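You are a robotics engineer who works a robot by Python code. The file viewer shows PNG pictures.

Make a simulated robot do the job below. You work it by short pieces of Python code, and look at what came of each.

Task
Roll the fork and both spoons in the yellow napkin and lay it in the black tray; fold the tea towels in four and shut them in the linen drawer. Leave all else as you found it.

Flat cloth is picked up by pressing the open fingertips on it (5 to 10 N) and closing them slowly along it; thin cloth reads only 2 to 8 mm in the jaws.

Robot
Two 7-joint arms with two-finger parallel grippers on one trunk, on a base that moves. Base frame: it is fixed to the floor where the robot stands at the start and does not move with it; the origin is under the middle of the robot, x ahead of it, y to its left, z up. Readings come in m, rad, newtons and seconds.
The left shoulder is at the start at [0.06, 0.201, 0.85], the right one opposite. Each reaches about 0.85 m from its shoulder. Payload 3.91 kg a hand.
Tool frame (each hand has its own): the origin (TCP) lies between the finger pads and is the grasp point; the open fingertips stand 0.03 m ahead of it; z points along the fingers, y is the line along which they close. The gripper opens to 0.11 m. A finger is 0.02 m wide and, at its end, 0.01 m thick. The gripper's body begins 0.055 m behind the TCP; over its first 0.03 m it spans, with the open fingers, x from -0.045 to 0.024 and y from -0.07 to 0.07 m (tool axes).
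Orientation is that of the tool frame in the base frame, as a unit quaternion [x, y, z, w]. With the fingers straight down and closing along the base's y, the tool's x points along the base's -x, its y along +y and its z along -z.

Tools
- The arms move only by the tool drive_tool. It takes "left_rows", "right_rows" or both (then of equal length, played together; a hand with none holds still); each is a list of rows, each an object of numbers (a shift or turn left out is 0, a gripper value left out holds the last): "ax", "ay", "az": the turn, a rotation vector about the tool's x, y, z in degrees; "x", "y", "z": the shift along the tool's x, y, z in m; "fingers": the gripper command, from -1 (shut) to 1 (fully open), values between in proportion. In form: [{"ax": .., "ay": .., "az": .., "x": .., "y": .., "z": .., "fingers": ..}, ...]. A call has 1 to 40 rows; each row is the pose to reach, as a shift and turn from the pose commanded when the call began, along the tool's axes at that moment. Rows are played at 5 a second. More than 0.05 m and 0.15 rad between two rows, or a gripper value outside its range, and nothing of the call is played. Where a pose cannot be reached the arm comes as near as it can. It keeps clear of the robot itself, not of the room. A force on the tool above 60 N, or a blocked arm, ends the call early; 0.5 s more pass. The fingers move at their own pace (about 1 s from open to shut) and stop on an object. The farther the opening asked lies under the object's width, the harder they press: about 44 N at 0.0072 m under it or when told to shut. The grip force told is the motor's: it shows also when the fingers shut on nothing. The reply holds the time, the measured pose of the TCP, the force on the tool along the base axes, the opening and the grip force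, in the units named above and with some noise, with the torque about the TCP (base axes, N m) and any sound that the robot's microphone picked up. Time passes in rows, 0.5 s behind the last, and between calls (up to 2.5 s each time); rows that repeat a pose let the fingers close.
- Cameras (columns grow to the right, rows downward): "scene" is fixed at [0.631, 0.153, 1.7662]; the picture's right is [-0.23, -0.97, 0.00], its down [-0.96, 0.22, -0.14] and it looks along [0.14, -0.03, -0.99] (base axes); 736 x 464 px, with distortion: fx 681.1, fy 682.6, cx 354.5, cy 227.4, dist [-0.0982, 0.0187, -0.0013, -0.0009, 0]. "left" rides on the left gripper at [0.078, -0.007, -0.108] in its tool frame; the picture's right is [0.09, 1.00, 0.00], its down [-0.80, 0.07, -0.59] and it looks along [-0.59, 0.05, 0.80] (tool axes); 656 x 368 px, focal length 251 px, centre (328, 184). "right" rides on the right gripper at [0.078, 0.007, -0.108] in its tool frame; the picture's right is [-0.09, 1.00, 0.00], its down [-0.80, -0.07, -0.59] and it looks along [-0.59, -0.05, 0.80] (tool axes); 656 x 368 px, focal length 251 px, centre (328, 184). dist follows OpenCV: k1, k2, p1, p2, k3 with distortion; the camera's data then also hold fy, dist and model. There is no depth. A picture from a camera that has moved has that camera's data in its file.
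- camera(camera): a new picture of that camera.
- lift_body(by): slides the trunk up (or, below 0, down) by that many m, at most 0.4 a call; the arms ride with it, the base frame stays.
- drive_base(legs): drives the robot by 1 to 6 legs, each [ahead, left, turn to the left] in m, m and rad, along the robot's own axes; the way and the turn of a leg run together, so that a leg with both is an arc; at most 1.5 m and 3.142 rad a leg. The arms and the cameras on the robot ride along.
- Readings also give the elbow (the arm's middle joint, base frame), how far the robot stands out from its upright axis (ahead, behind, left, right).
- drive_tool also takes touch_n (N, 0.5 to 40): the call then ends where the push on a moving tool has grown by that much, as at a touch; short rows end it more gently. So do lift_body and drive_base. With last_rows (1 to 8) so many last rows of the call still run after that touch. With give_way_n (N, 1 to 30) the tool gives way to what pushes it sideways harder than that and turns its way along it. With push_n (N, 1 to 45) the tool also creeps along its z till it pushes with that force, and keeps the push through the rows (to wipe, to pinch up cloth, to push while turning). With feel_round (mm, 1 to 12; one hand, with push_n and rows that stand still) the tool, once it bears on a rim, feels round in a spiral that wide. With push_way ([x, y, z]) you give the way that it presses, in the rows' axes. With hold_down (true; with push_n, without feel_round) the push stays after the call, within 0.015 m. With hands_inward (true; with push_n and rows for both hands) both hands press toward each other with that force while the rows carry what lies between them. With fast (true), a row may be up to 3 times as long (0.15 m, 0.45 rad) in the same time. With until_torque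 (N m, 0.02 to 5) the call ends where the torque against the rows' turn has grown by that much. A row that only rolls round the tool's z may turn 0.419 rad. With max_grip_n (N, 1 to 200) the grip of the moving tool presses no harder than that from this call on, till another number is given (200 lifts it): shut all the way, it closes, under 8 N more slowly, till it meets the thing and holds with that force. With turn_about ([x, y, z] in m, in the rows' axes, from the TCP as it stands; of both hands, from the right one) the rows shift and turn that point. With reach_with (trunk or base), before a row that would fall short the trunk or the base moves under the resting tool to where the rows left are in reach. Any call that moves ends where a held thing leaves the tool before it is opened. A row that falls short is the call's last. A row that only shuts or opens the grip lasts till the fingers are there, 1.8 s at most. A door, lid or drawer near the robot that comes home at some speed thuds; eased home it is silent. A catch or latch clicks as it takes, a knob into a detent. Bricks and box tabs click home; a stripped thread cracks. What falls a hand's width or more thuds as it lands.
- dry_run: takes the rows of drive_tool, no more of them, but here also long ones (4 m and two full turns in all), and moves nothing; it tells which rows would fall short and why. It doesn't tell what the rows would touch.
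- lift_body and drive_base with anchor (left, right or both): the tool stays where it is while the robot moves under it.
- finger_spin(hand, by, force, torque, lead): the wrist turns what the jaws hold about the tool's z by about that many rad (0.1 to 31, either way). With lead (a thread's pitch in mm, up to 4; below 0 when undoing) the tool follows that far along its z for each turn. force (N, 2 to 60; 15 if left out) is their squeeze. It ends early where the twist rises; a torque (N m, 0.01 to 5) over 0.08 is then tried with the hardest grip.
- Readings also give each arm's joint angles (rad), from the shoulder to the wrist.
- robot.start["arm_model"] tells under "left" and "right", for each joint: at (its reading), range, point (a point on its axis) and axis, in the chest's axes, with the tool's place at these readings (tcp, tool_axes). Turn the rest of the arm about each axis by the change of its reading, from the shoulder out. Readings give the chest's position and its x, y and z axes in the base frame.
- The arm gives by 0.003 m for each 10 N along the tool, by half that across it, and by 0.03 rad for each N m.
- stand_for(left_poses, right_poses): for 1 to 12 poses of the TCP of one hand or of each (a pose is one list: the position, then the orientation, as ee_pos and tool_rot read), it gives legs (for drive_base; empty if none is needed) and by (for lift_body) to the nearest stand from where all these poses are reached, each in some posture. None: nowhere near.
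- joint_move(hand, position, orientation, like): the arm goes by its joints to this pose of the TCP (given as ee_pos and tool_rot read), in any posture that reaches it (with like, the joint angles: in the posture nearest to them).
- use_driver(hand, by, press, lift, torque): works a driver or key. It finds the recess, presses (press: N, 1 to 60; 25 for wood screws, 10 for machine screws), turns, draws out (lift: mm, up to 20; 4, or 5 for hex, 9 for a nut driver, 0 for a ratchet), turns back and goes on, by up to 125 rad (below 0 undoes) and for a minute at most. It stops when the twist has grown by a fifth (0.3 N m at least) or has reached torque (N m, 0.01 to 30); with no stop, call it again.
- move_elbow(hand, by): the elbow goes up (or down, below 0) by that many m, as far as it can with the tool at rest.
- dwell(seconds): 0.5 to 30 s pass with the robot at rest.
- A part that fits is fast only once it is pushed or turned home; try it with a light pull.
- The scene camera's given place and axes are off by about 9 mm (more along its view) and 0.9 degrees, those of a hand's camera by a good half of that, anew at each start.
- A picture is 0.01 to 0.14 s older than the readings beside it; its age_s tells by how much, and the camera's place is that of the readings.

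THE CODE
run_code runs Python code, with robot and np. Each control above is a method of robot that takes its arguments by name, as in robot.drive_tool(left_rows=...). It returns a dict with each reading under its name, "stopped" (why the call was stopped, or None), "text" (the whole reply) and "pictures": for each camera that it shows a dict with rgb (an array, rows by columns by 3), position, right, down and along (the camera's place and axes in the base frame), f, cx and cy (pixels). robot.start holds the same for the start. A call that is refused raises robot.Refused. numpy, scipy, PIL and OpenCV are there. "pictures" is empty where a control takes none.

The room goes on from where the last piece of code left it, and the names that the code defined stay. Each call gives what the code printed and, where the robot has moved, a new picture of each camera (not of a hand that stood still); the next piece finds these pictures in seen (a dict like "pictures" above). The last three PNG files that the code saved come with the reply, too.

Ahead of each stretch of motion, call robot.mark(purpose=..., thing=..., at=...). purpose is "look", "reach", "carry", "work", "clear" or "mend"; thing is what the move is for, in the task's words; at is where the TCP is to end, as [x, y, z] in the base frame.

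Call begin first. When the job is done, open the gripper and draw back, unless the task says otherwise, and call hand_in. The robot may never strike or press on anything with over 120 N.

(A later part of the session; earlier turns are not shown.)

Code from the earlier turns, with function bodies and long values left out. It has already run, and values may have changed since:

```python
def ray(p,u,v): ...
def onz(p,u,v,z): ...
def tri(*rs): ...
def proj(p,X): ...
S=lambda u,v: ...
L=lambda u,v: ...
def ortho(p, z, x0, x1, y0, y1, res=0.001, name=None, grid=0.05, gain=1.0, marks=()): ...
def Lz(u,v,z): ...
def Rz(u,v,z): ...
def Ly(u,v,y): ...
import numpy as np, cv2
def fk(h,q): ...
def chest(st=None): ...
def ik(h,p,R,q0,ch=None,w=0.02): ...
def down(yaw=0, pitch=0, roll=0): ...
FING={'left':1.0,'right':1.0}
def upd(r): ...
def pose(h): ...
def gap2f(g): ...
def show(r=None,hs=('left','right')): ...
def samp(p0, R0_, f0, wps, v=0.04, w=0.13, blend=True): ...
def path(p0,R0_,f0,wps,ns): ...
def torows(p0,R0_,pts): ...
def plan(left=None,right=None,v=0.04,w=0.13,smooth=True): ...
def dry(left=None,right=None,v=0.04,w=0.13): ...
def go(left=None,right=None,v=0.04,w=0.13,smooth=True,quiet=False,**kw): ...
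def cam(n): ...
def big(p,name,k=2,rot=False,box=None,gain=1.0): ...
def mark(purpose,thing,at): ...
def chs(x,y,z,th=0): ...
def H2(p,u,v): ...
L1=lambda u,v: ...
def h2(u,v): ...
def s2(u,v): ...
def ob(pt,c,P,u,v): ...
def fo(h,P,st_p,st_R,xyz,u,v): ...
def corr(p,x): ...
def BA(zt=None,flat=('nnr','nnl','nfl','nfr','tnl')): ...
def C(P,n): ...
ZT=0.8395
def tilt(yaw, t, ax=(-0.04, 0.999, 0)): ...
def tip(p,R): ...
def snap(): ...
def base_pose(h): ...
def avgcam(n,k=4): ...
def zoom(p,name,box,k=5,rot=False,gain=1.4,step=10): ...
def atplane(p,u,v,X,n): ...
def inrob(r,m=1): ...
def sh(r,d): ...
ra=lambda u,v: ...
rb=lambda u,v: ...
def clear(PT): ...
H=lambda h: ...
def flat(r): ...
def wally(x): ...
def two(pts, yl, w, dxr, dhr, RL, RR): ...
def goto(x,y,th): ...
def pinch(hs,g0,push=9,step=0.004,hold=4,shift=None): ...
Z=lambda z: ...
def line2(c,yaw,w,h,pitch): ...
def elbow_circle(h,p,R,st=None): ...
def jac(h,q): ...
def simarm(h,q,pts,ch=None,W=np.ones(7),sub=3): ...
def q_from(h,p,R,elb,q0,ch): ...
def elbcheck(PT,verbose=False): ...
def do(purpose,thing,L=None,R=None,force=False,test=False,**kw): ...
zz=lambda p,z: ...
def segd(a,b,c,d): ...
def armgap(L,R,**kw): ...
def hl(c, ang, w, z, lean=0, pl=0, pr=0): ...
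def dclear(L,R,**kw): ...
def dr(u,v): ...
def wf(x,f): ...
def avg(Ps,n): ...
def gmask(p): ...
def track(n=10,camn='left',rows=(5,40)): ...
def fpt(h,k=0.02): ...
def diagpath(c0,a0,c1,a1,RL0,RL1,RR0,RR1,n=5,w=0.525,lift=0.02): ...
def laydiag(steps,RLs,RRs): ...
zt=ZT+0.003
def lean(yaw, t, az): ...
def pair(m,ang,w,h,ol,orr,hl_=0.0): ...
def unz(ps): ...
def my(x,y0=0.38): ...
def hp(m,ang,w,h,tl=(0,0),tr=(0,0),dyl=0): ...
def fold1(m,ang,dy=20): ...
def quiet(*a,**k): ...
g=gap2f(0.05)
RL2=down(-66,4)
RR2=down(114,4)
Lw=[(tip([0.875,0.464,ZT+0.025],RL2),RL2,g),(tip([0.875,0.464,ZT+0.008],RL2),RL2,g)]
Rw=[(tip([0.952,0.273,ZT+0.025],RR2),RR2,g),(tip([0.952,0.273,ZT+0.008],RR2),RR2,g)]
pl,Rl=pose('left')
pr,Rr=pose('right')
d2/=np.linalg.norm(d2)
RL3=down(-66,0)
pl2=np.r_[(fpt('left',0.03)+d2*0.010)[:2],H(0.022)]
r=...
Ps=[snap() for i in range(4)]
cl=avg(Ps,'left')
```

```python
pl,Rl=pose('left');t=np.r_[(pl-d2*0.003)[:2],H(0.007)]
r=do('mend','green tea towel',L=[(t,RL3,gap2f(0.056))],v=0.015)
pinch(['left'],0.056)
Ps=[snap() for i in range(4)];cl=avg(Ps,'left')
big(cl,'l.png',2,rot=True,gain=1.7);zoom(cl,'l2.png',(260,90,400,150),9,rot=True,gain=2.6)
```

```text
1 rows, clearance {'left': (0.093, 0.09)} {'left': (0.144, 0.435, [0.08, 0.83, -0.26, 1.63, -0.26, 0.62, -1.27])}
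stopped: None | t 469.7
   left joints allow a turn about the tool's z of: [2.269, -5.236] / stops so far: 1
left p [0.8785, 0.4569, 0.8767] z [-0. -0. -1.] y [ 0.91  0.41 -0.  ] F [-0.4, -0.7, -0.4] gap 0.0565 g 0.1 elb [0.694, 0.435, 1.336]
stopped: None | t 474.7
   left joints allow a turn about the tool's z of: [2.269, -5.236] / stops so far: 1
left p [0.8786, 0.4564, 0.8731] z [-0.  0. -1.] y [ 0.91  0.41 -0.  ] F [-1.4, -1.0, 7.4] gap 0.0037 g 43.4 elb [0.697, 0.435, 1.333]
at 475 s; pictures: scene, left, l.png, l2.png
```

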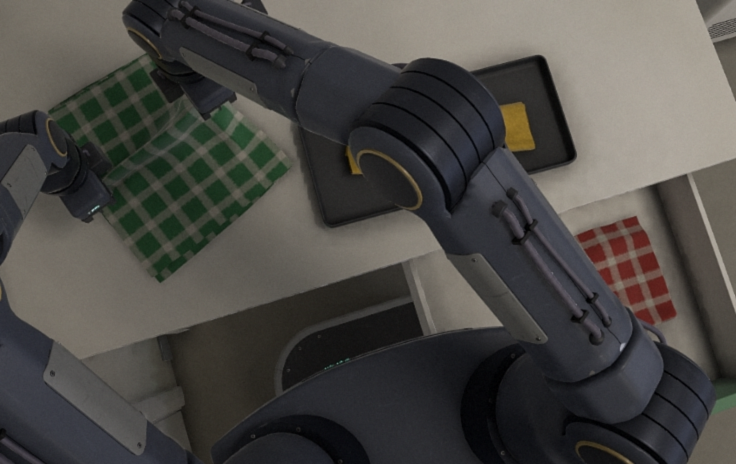

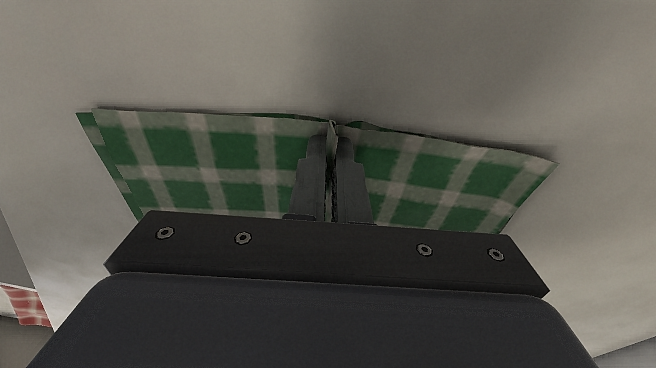

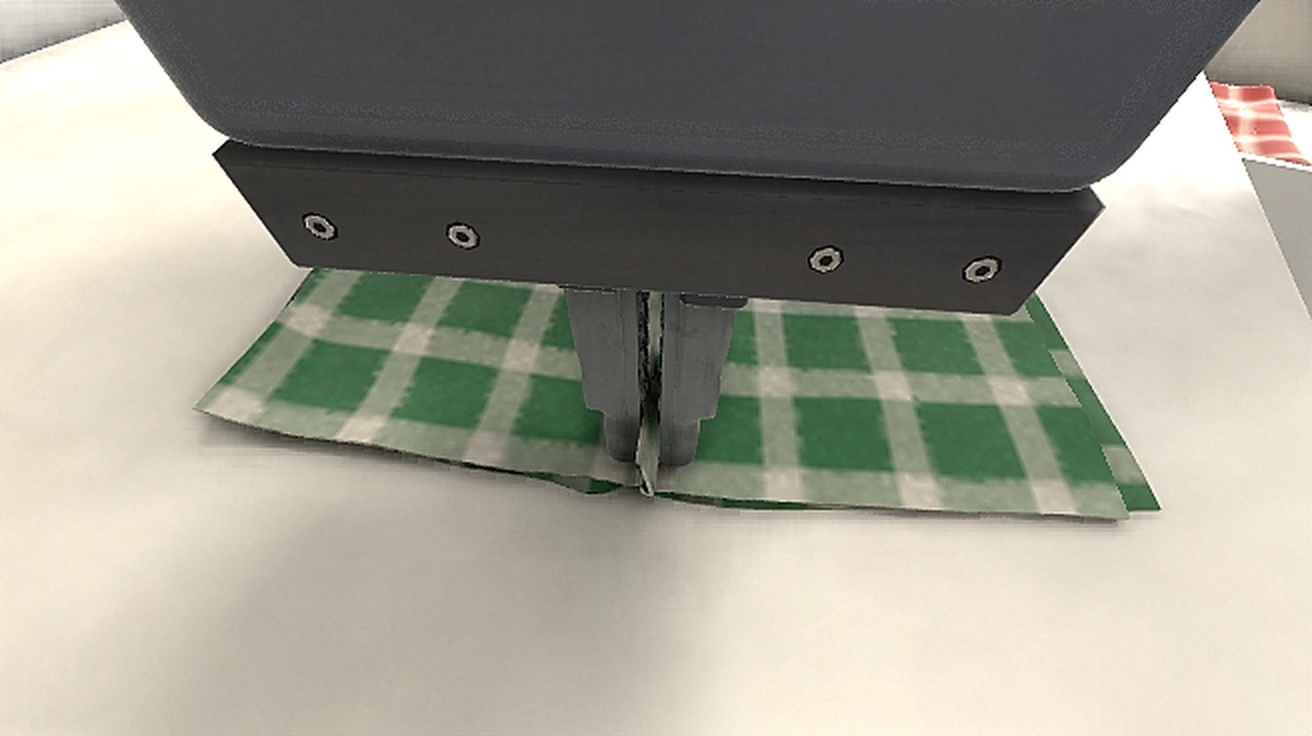

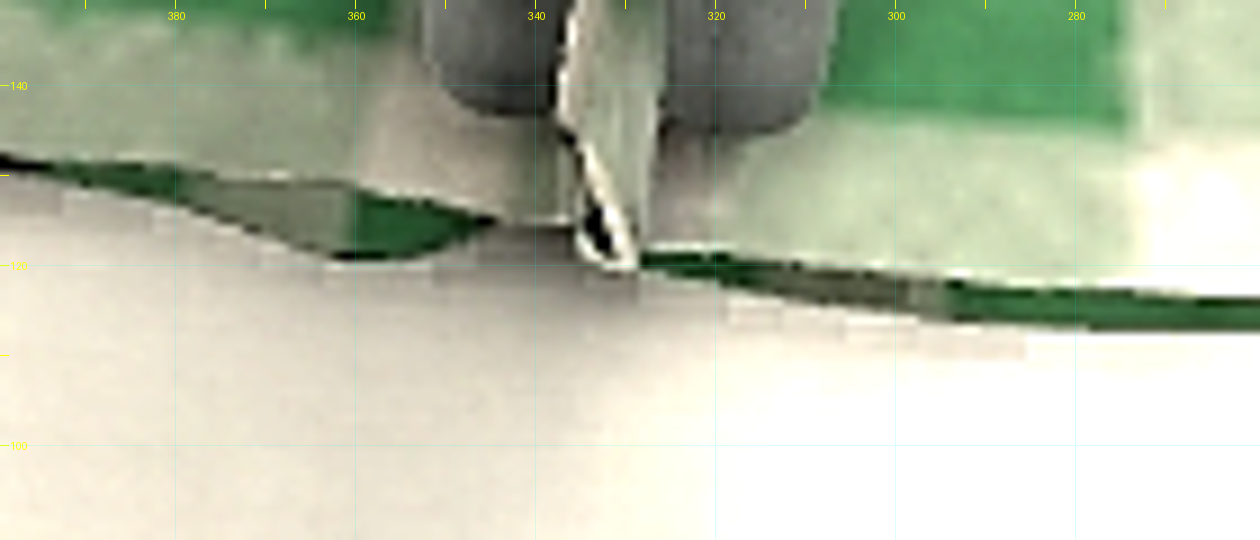

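```python
W2=0.196
l0,r0=fpt('left',0.03),fpt('right',0.03);m2=(l0+r0)[:2]/2;print(np.linalg.norm(l0-r0),m2)
steps=[hl(m2,-68,W2,ZT+0.085,0,2,4),hl(m2+[0.002,-0.01],-70,W2,ZT+0.18,0,3,4),hl([0.935,0.27],-79,W2,ZT+0.225,0,4,4),hl([0.955,0.07],-86.3,W2,ZT+0.225,0,4,4)]
Lw,Rw=unz(steps);print(armgap(Lw,Rw))
r=do('carry','green tea towel',L=Lw,R=Rw,v=0.03)
P=snap();big(P['scene'],'s.png',2,gain=1.3);big(P['left'],'l.png',2,rot=True,gain=1.5);big(P['right'],'r.png',2,rot=True,gain=1.4)
```

```text
0.1999618822916887 [0.9137 0.3685]
[0.196 0.196 0.196 0.196 0.196 0.196 0.196 0.196 0.195 0.195 0.195 0.195
 0.194 0.194 0.193 0.192 0.191 0.19  0.189 0.188 0.188 0.187 0.187 0.188
 0.189 0.19  0.191 0.192 0.194 0.195 0.195 0.195 0.195 0.195 0.195 0.196]
NOT RUN 39 rows: left hand would fall short: row 33, 34, 35, 36, 37, 38, 39 (row 33: the arm would meet the other arm; short by 0.023 m and 0.017 rad; the last pose is in reach with the trunk moved by -0.1 m; with reach_with the robot looks for a place from which the rows are in reach)
right hand would fall short: row 17, 18, 19, 20, 21, 22, 23, 24, 25, 26, 27, 28, 29, 30, 31, 32, 33, 34, 35, 36, 37, 38, 39 (row 17: joint 7 at its end (1 is at the shoulder); short by 0.001 m and 0.122 rad; another posture of the arm reaches the last pose; with reach_with the robot looks for a place from which the rows are in reach) {'left': (0.085, 0.087), 'right': (0.262, 0.149)} {'left': (0.136, 0.433, [-0.44, 0.82, -0.04, 1.18, -0.24, 1.27, -1.07]), 'right': (0.511, 0.253, [0.47, 1.25, 1.63, 1.32, -1.56, 2.01, -3.0])}
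at 475 s; pictures: scene, s.png, l.png, r.png
```

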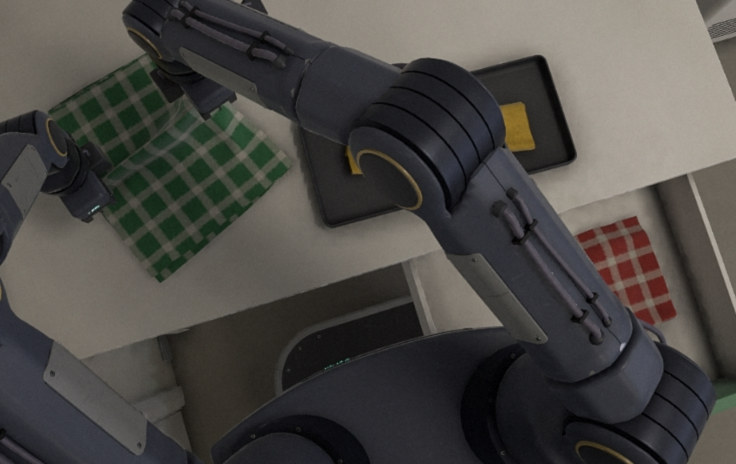

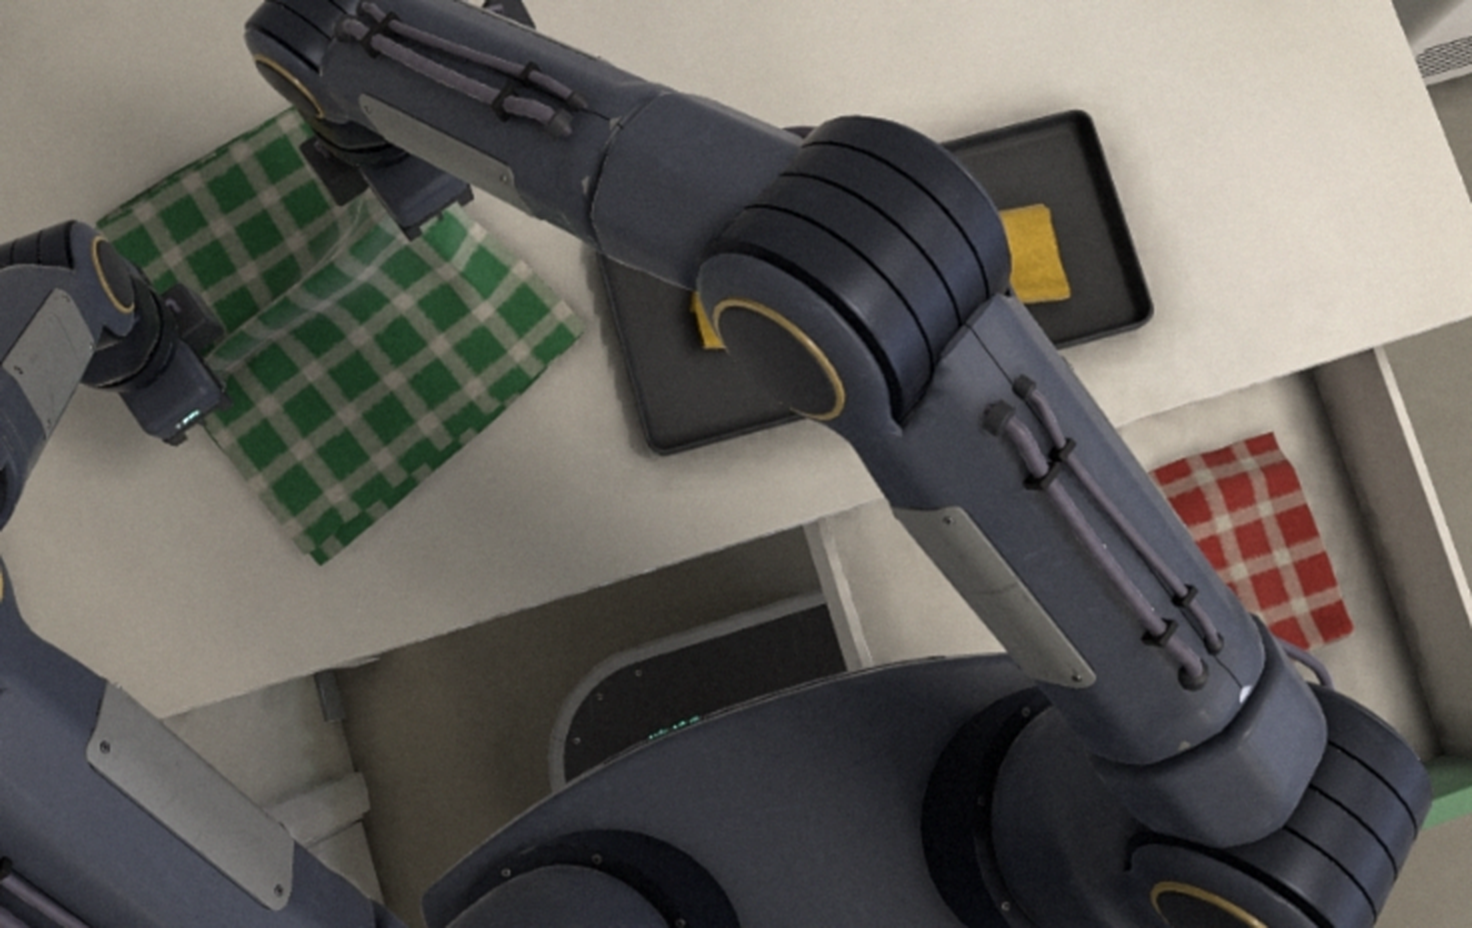

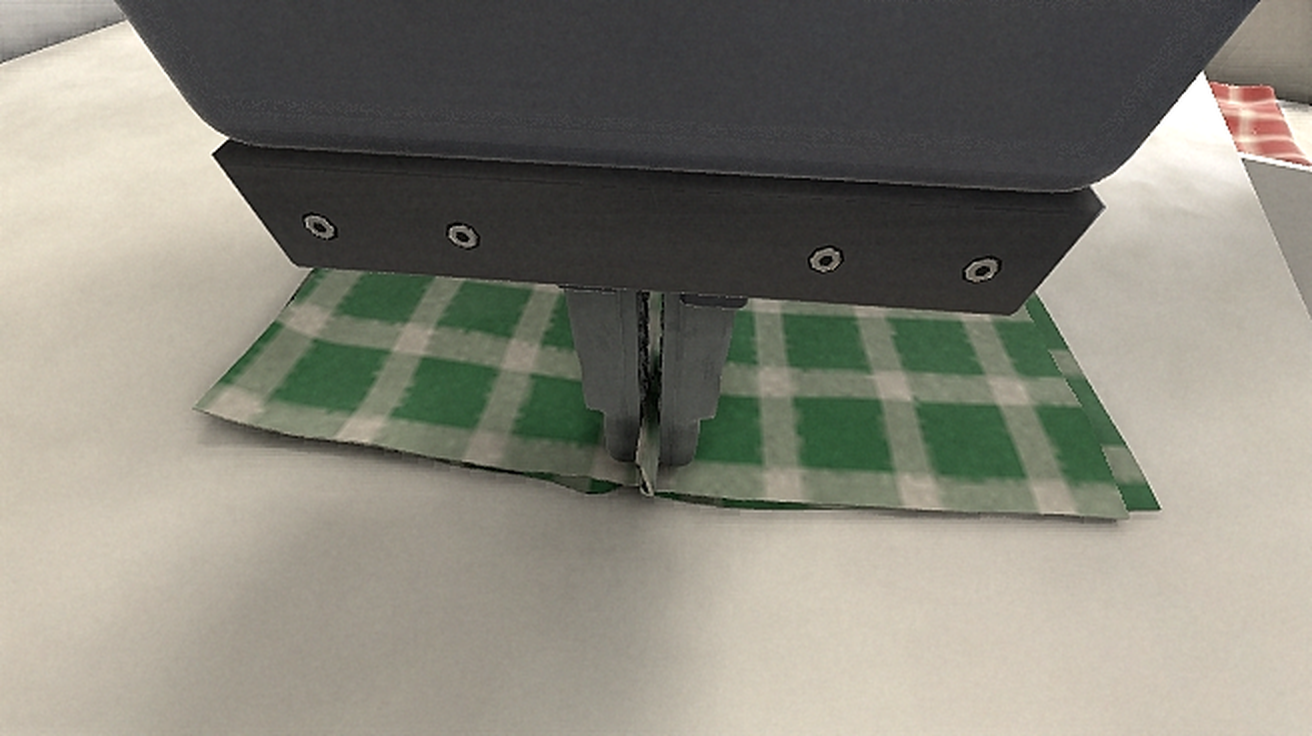

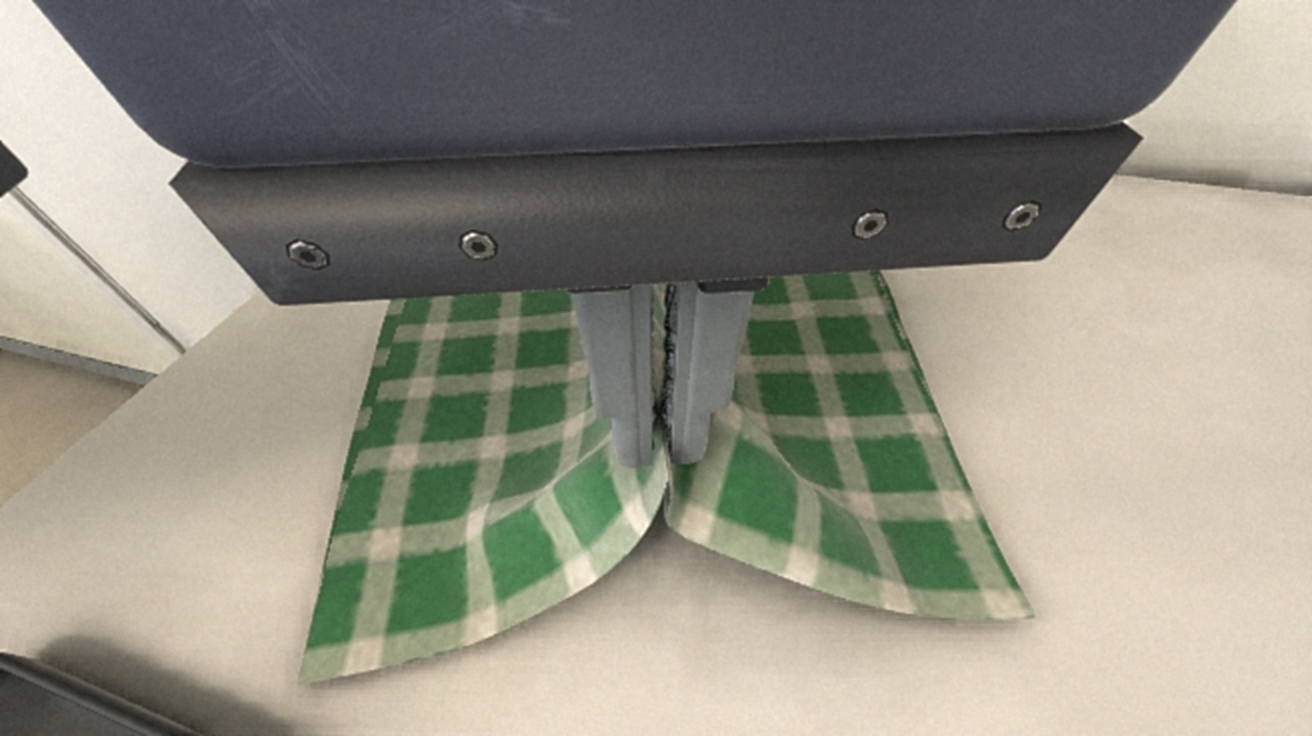

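```python
def hl2(c,ang,w,z,ln=0,pl=3,pr=3):
    # ln>0: hand bodies lean toward the robot (fingers point away, to azimuth ang+90)
    d=np.array([np.cos(np.radians(ang)),np.sin(np.radians(ang)),0]);c=np.r_[c,z]
    T=lean(0,ln,ang+90)@down(0).T
    RL=T@down(ang,pl);RR=T@down(ang+180,pr)
    return (tip(c-d*w/2,RL),RL,-1),(tip(c+d*w/2,RR),RR,-1)
print(hl2([0,0],-86.3,0.2,1,20,0,0)[0][1][:,2],hl([0,0],-86.3,0.2,1,-20)[0][1][:,2])
steps=[hl2(m2,-68,W2,ZT+0.085,0,2,4),hl2(m2+[0.002,-0.01],-70,W2,ZT+0.18,0,3,4),hl2([0.935,0.27],-79,W2,ZT+0.225,0,4,4),hl2([0.955,0.07],-86.3,W2,ZT+0.225,0,4,4)]
Lw,Rw=unz(steps);print(armgap(Lw,Rw))
r=do('carry','green tea towel',L=Lw,R=Rw,v=0.03)
if r:
    P=snap();big(P['scene'],'s.png',2,gain=1.3);big(P['left'],'l.png',2,rot=True,gain=1.5);big(P['right'],'r.png',2,rot=True,gain=1.4)
```

```text
[ 0.3413  0.0221 -0.9397] [ 0.3413  0.0221 -0.9397]
[0.199 0.203 0.204 0.206 0.206 0.207 0.207 0.207 0.208 0.208 0.208 0.208
 0.208 0.208 0.209]
18 rows, clearance {'left': (0.086, 0.111), 'right': (0.315, 0.154)} {'left': (0.136, 0.448, [-0.44, 0.82, -0.04, 1.18, -0.24, 1.27, -1.07]), 'right': (0.51, 0.375, [-0.26, 0.63, -0.21, 1.33, -0.16, 1.22, -1.42])}
stopped: None | t 479.6
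   left joints allow a turn about the tool's z of: [2.269, -4.712] / right joints allow a turn about the tool's z of: [5.061, -1.745] / stops so far: 1
left p [0.9473, 0.1705, 1.0943] z [ 0.01 -0.07 -1.  ] y [1.   0.07 0.  ] F [-0.3, -0.8, -0.8] gap 0.0037 g 44.3 elb [0.673, 0.317, 1.386]
right p [0.9617, -0.0301, 1.0936] z [-0.    0.07 -1.  ] y [-1.   -0.07 -0.  ] F [0.2, -0.1, -0.7] gap 0.0035 g 44.3 elb [0.674, -0.115, 1.405]
at 480 s; pictures: scene, right, left, s.png, l.png, r.png
```

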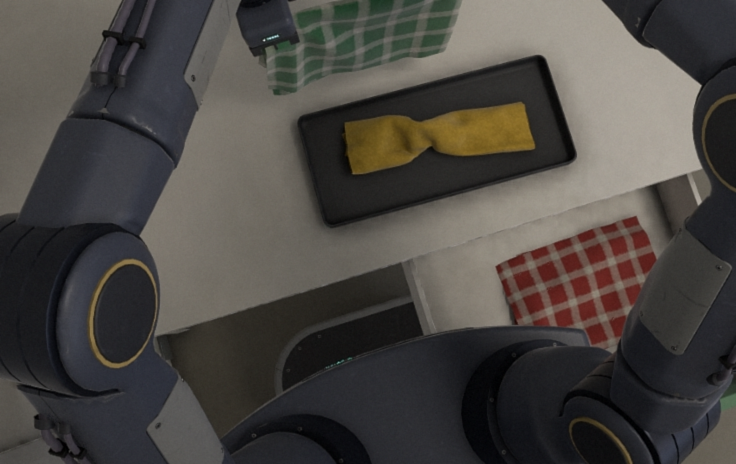

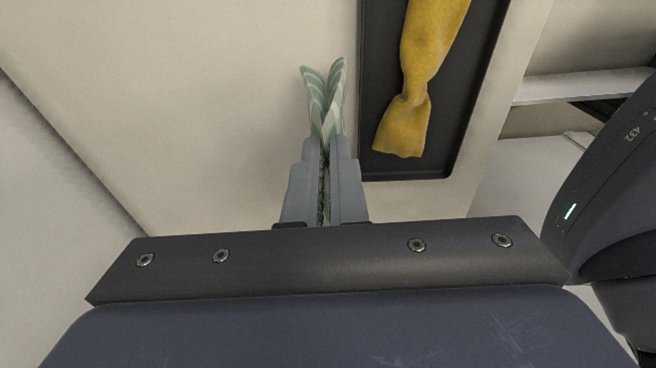

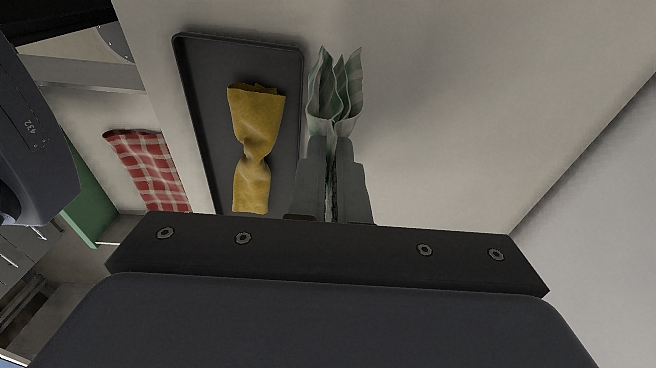

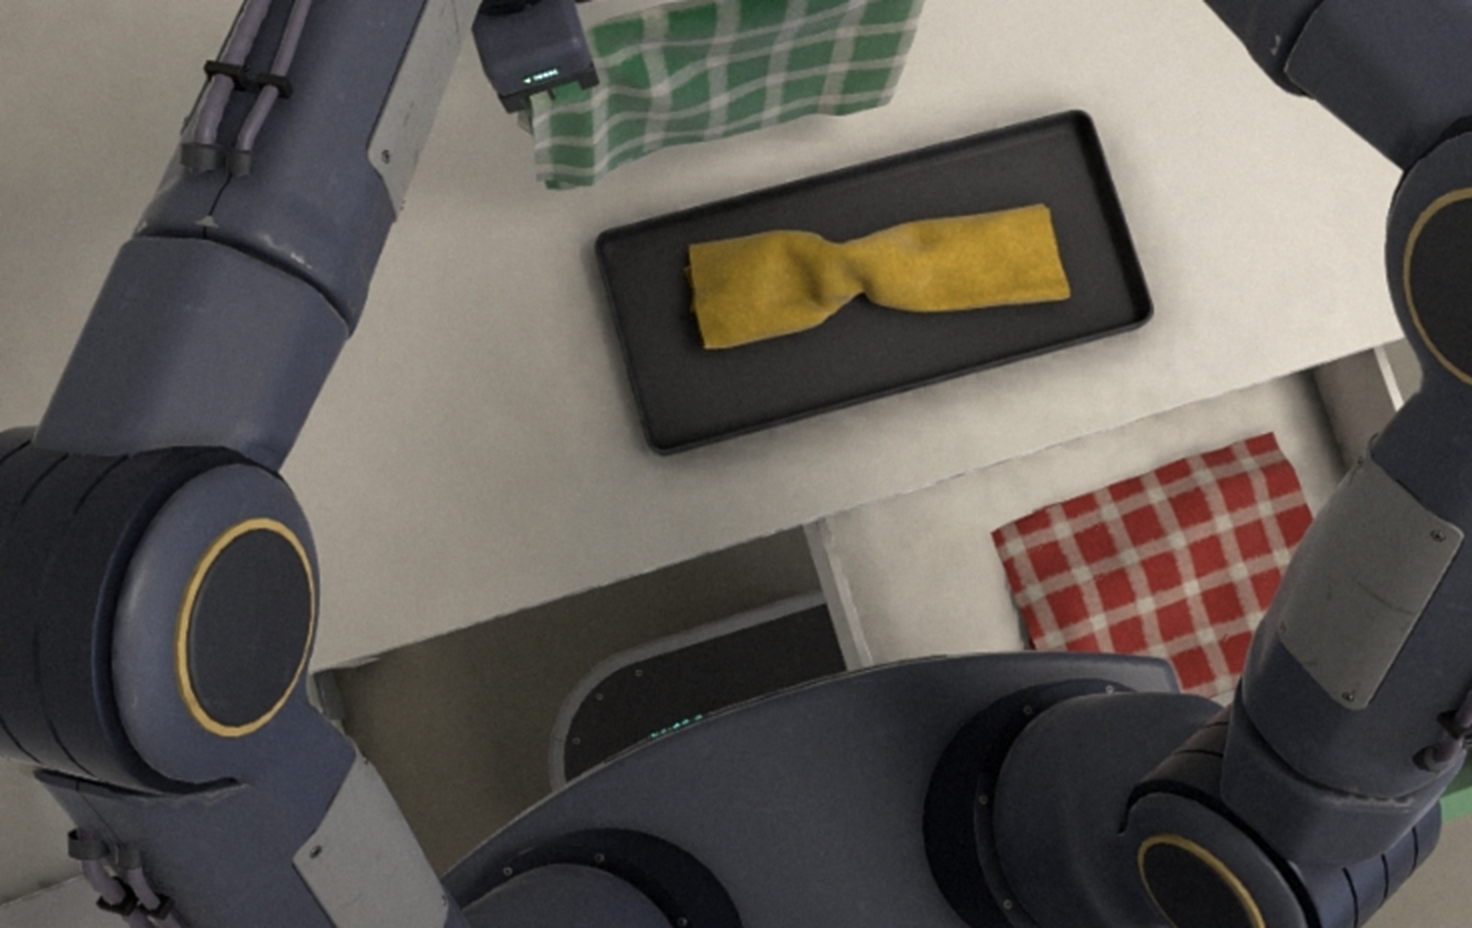

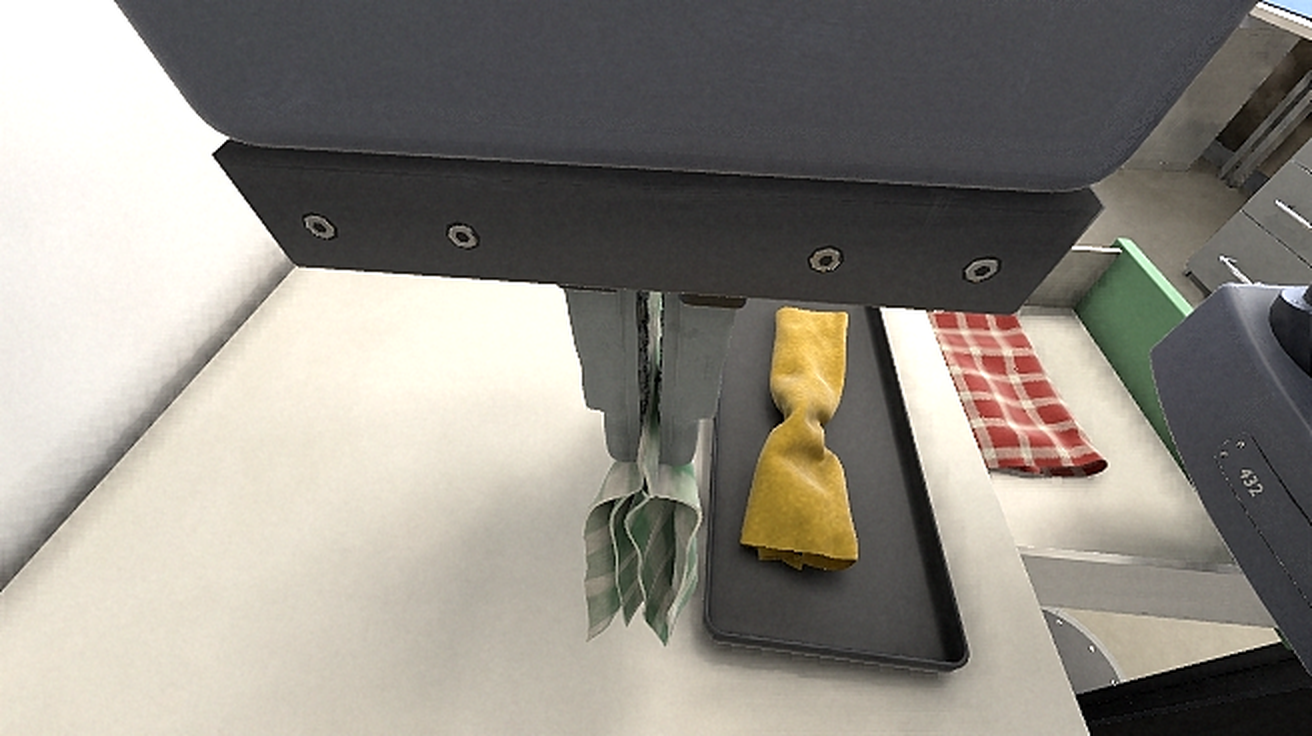

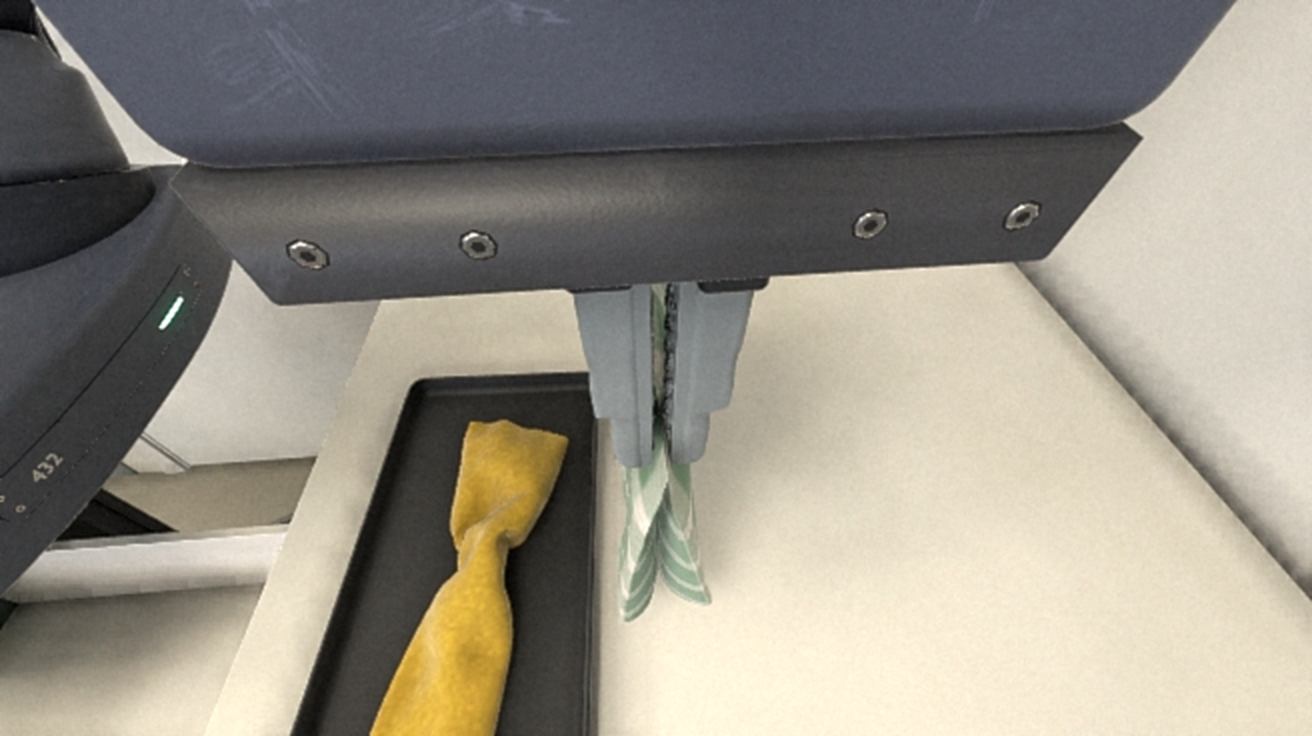

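```python
mark('carry','green tea towel',[0.665,-0.10,1.094])
goto(0.115,-0.15,0.065)
print(pose('left')[0],pose('right')[0])
P=snap();cs=C(P,'scene')
big(P['scene'],'s.png',2,gain=1.3);big(P['left'],'l.png',2,rot=True,gain=1.5);big(P['right'],'r.png',2,rot=True,gain=1.4)
```

```text
stopped: None | t 482.8
   stops so far: 1
left p [0.6581, -0.0961, 1.0944] z [ 0.01 -0.07 -1.  ] y [1.   0.07 0.  ] F [-0.3, -0.9, -0.9] gap 0.0037 g 44.1 elb [0.384, 0.051, 1.386]
right p [0.6722, -0.2964, 1.094] z [-0.    0.07 -1.  ] y [-1.   -0.07 -0.  ] F [-0.2, -0.3, -0.4] gap 0.0035 g 44.2 elb [0.384, -0.381, 1.405]
[0.1178, -0.1512, 0.071] [0.1202, -0.1517, 1.1288]
[ 0.6581 -0.0961  1.0944] [ 0.6722 -0.2964  1.094 ]
at 483 s; pictures: scene, right, left, s.png, l.png, r.png
```

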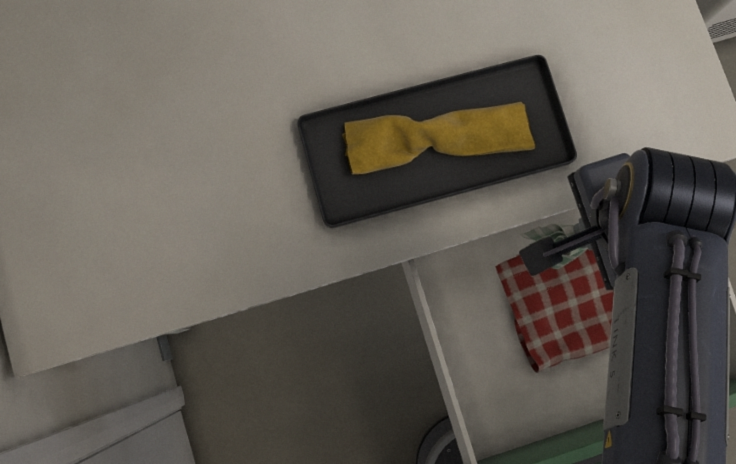

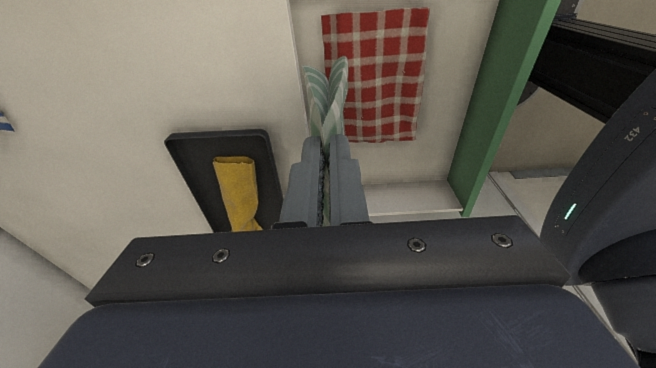

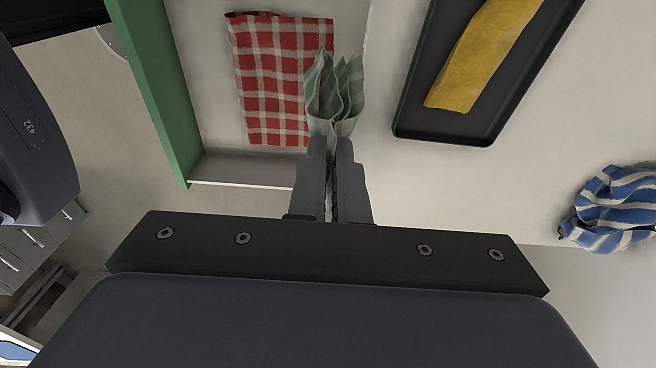

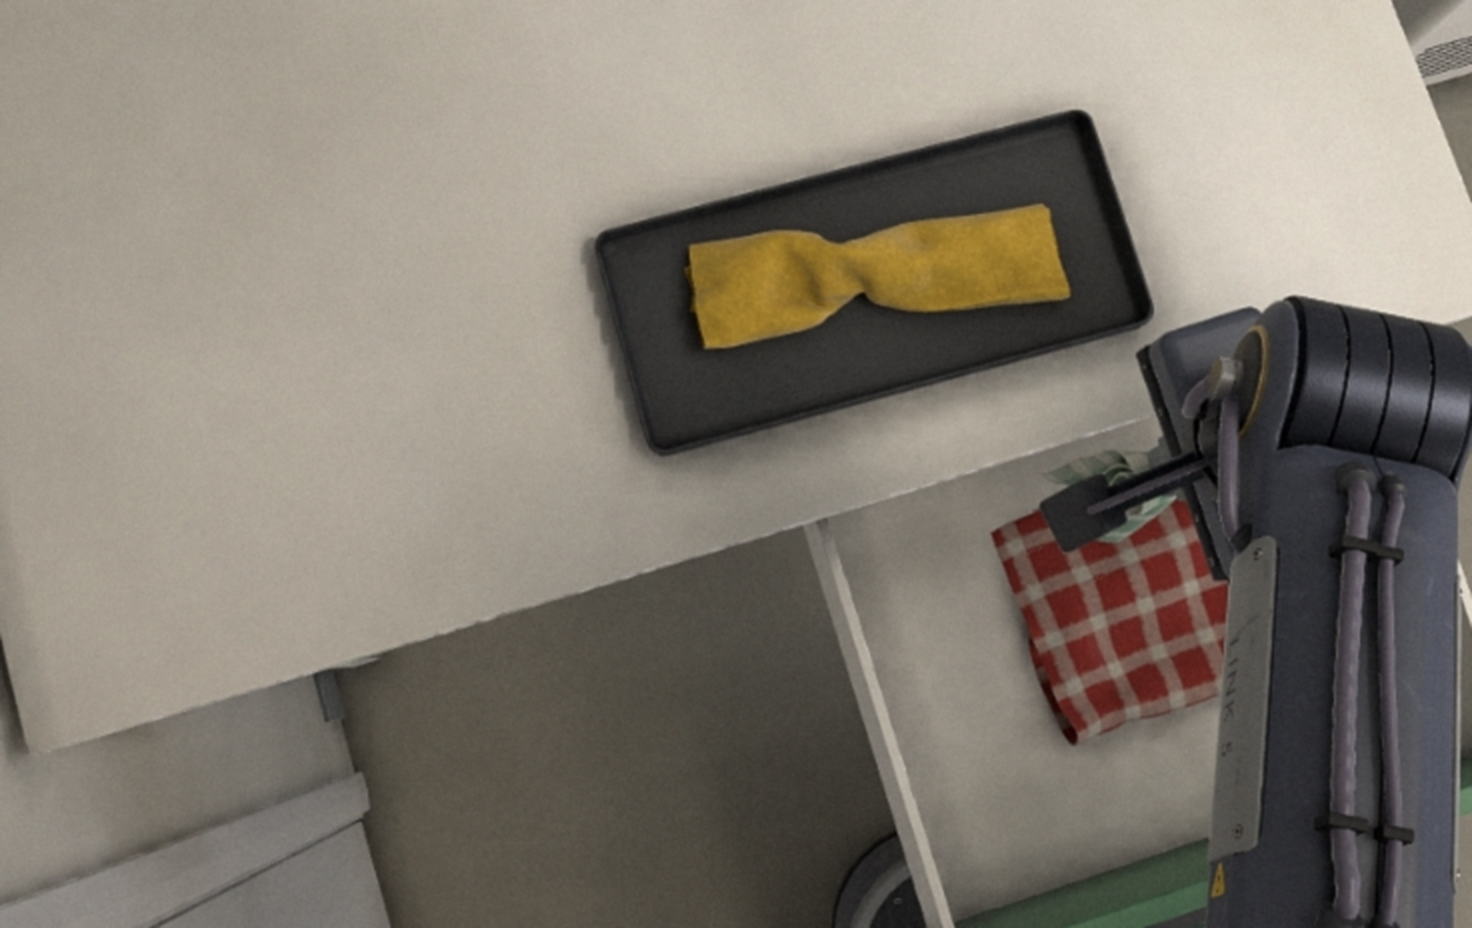

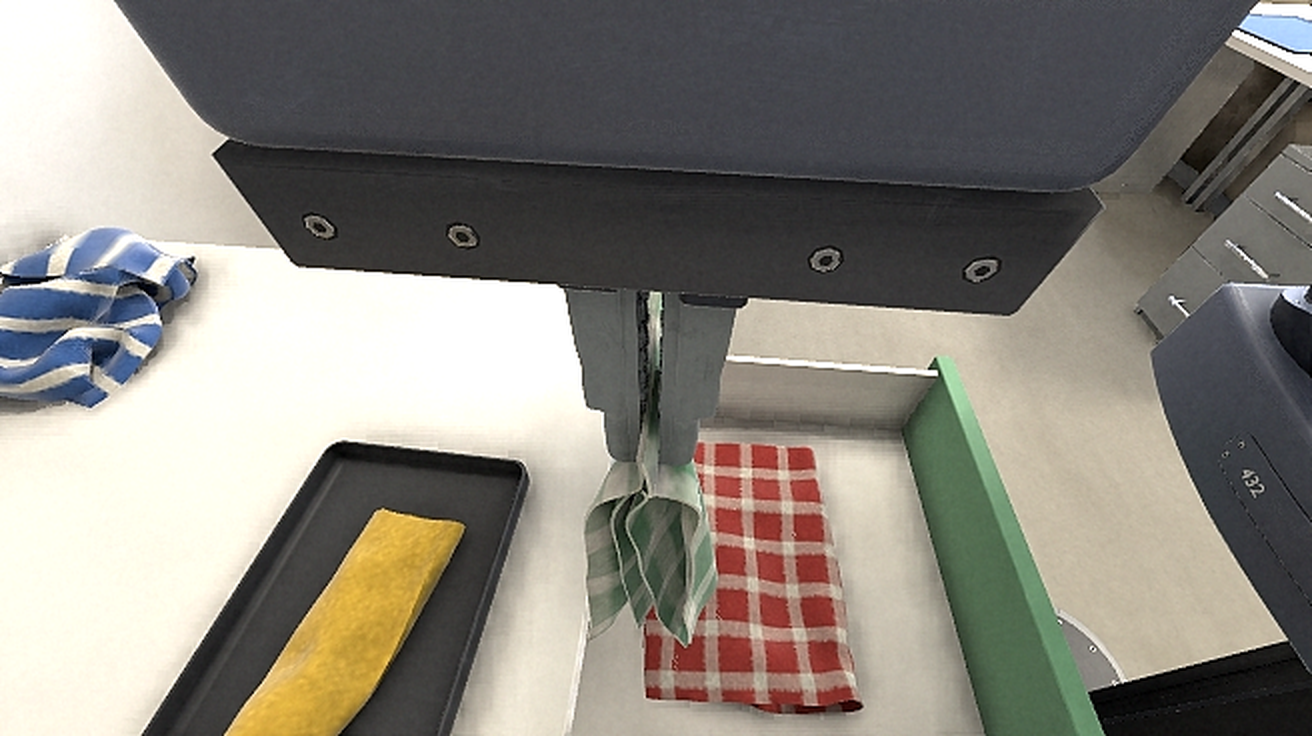

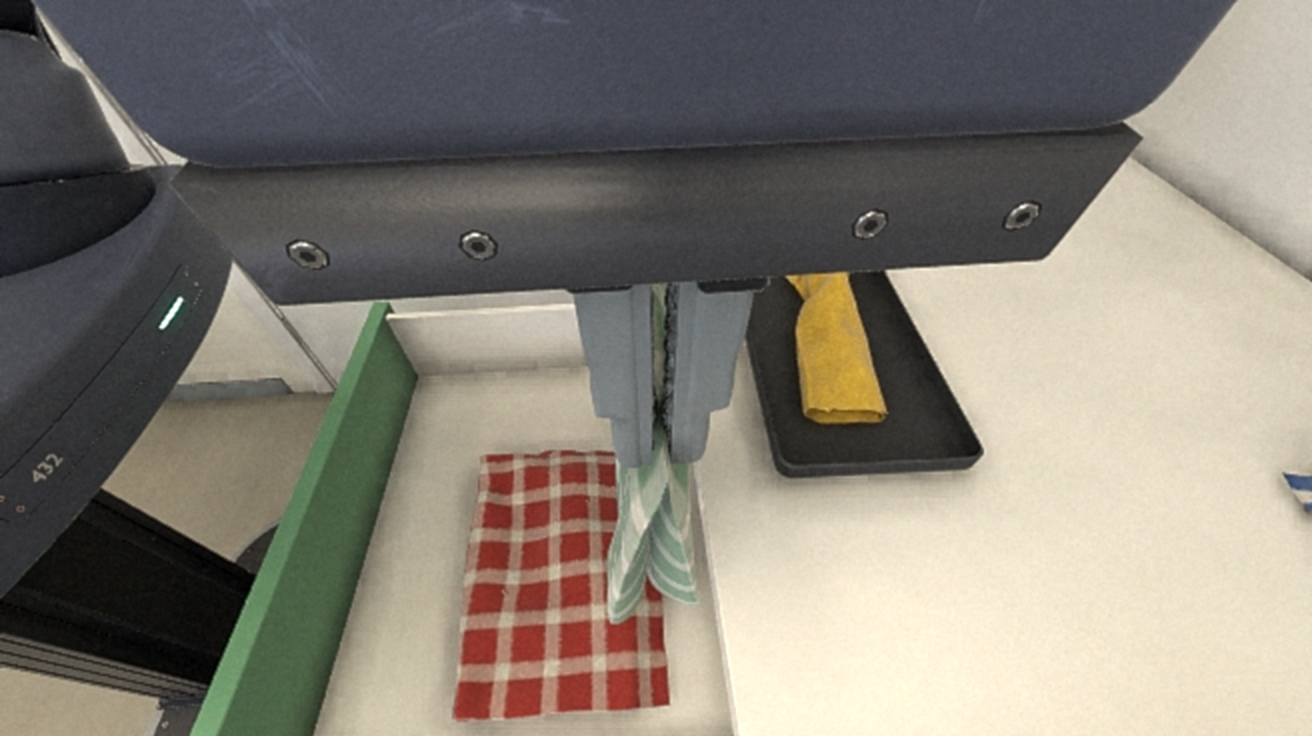

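```python
path=[(0.275,0.98,2),(0.284,0.905,3),(0.272,0.876,4),(0.24,0.85,8),(0.19,0.80,13),(0.145,0.759,20),(0.122,0.746,22)]
Lw,Rw=unz([hl2(dr(u,0.168),-86.3,W2,z,ln,3,3) for u,z,ln in path])
print(dclear(Lw,Rw));print(armgap(Lw,Rw))
quiet('carry','green tea towel',L=Lw,R=Rw,v=0.025)
```

```text
Traceback (most recent call last):
  File "code148", line 3, in <module>
    print(dclear(Lw,Rw));print(armgap(Lw,Rw))
          ~~~~~~^^^^^^^
  File "code85", line 4, in dclear
    B,PT=plan(L,R,kw.get('v',0.04));out={}
         ~~~~^^^^^^^^^^^^^^^^^^^^^^
TypeError: 'list' object is not callable
at 483 s; pictures: none, as the robot has not moved
```

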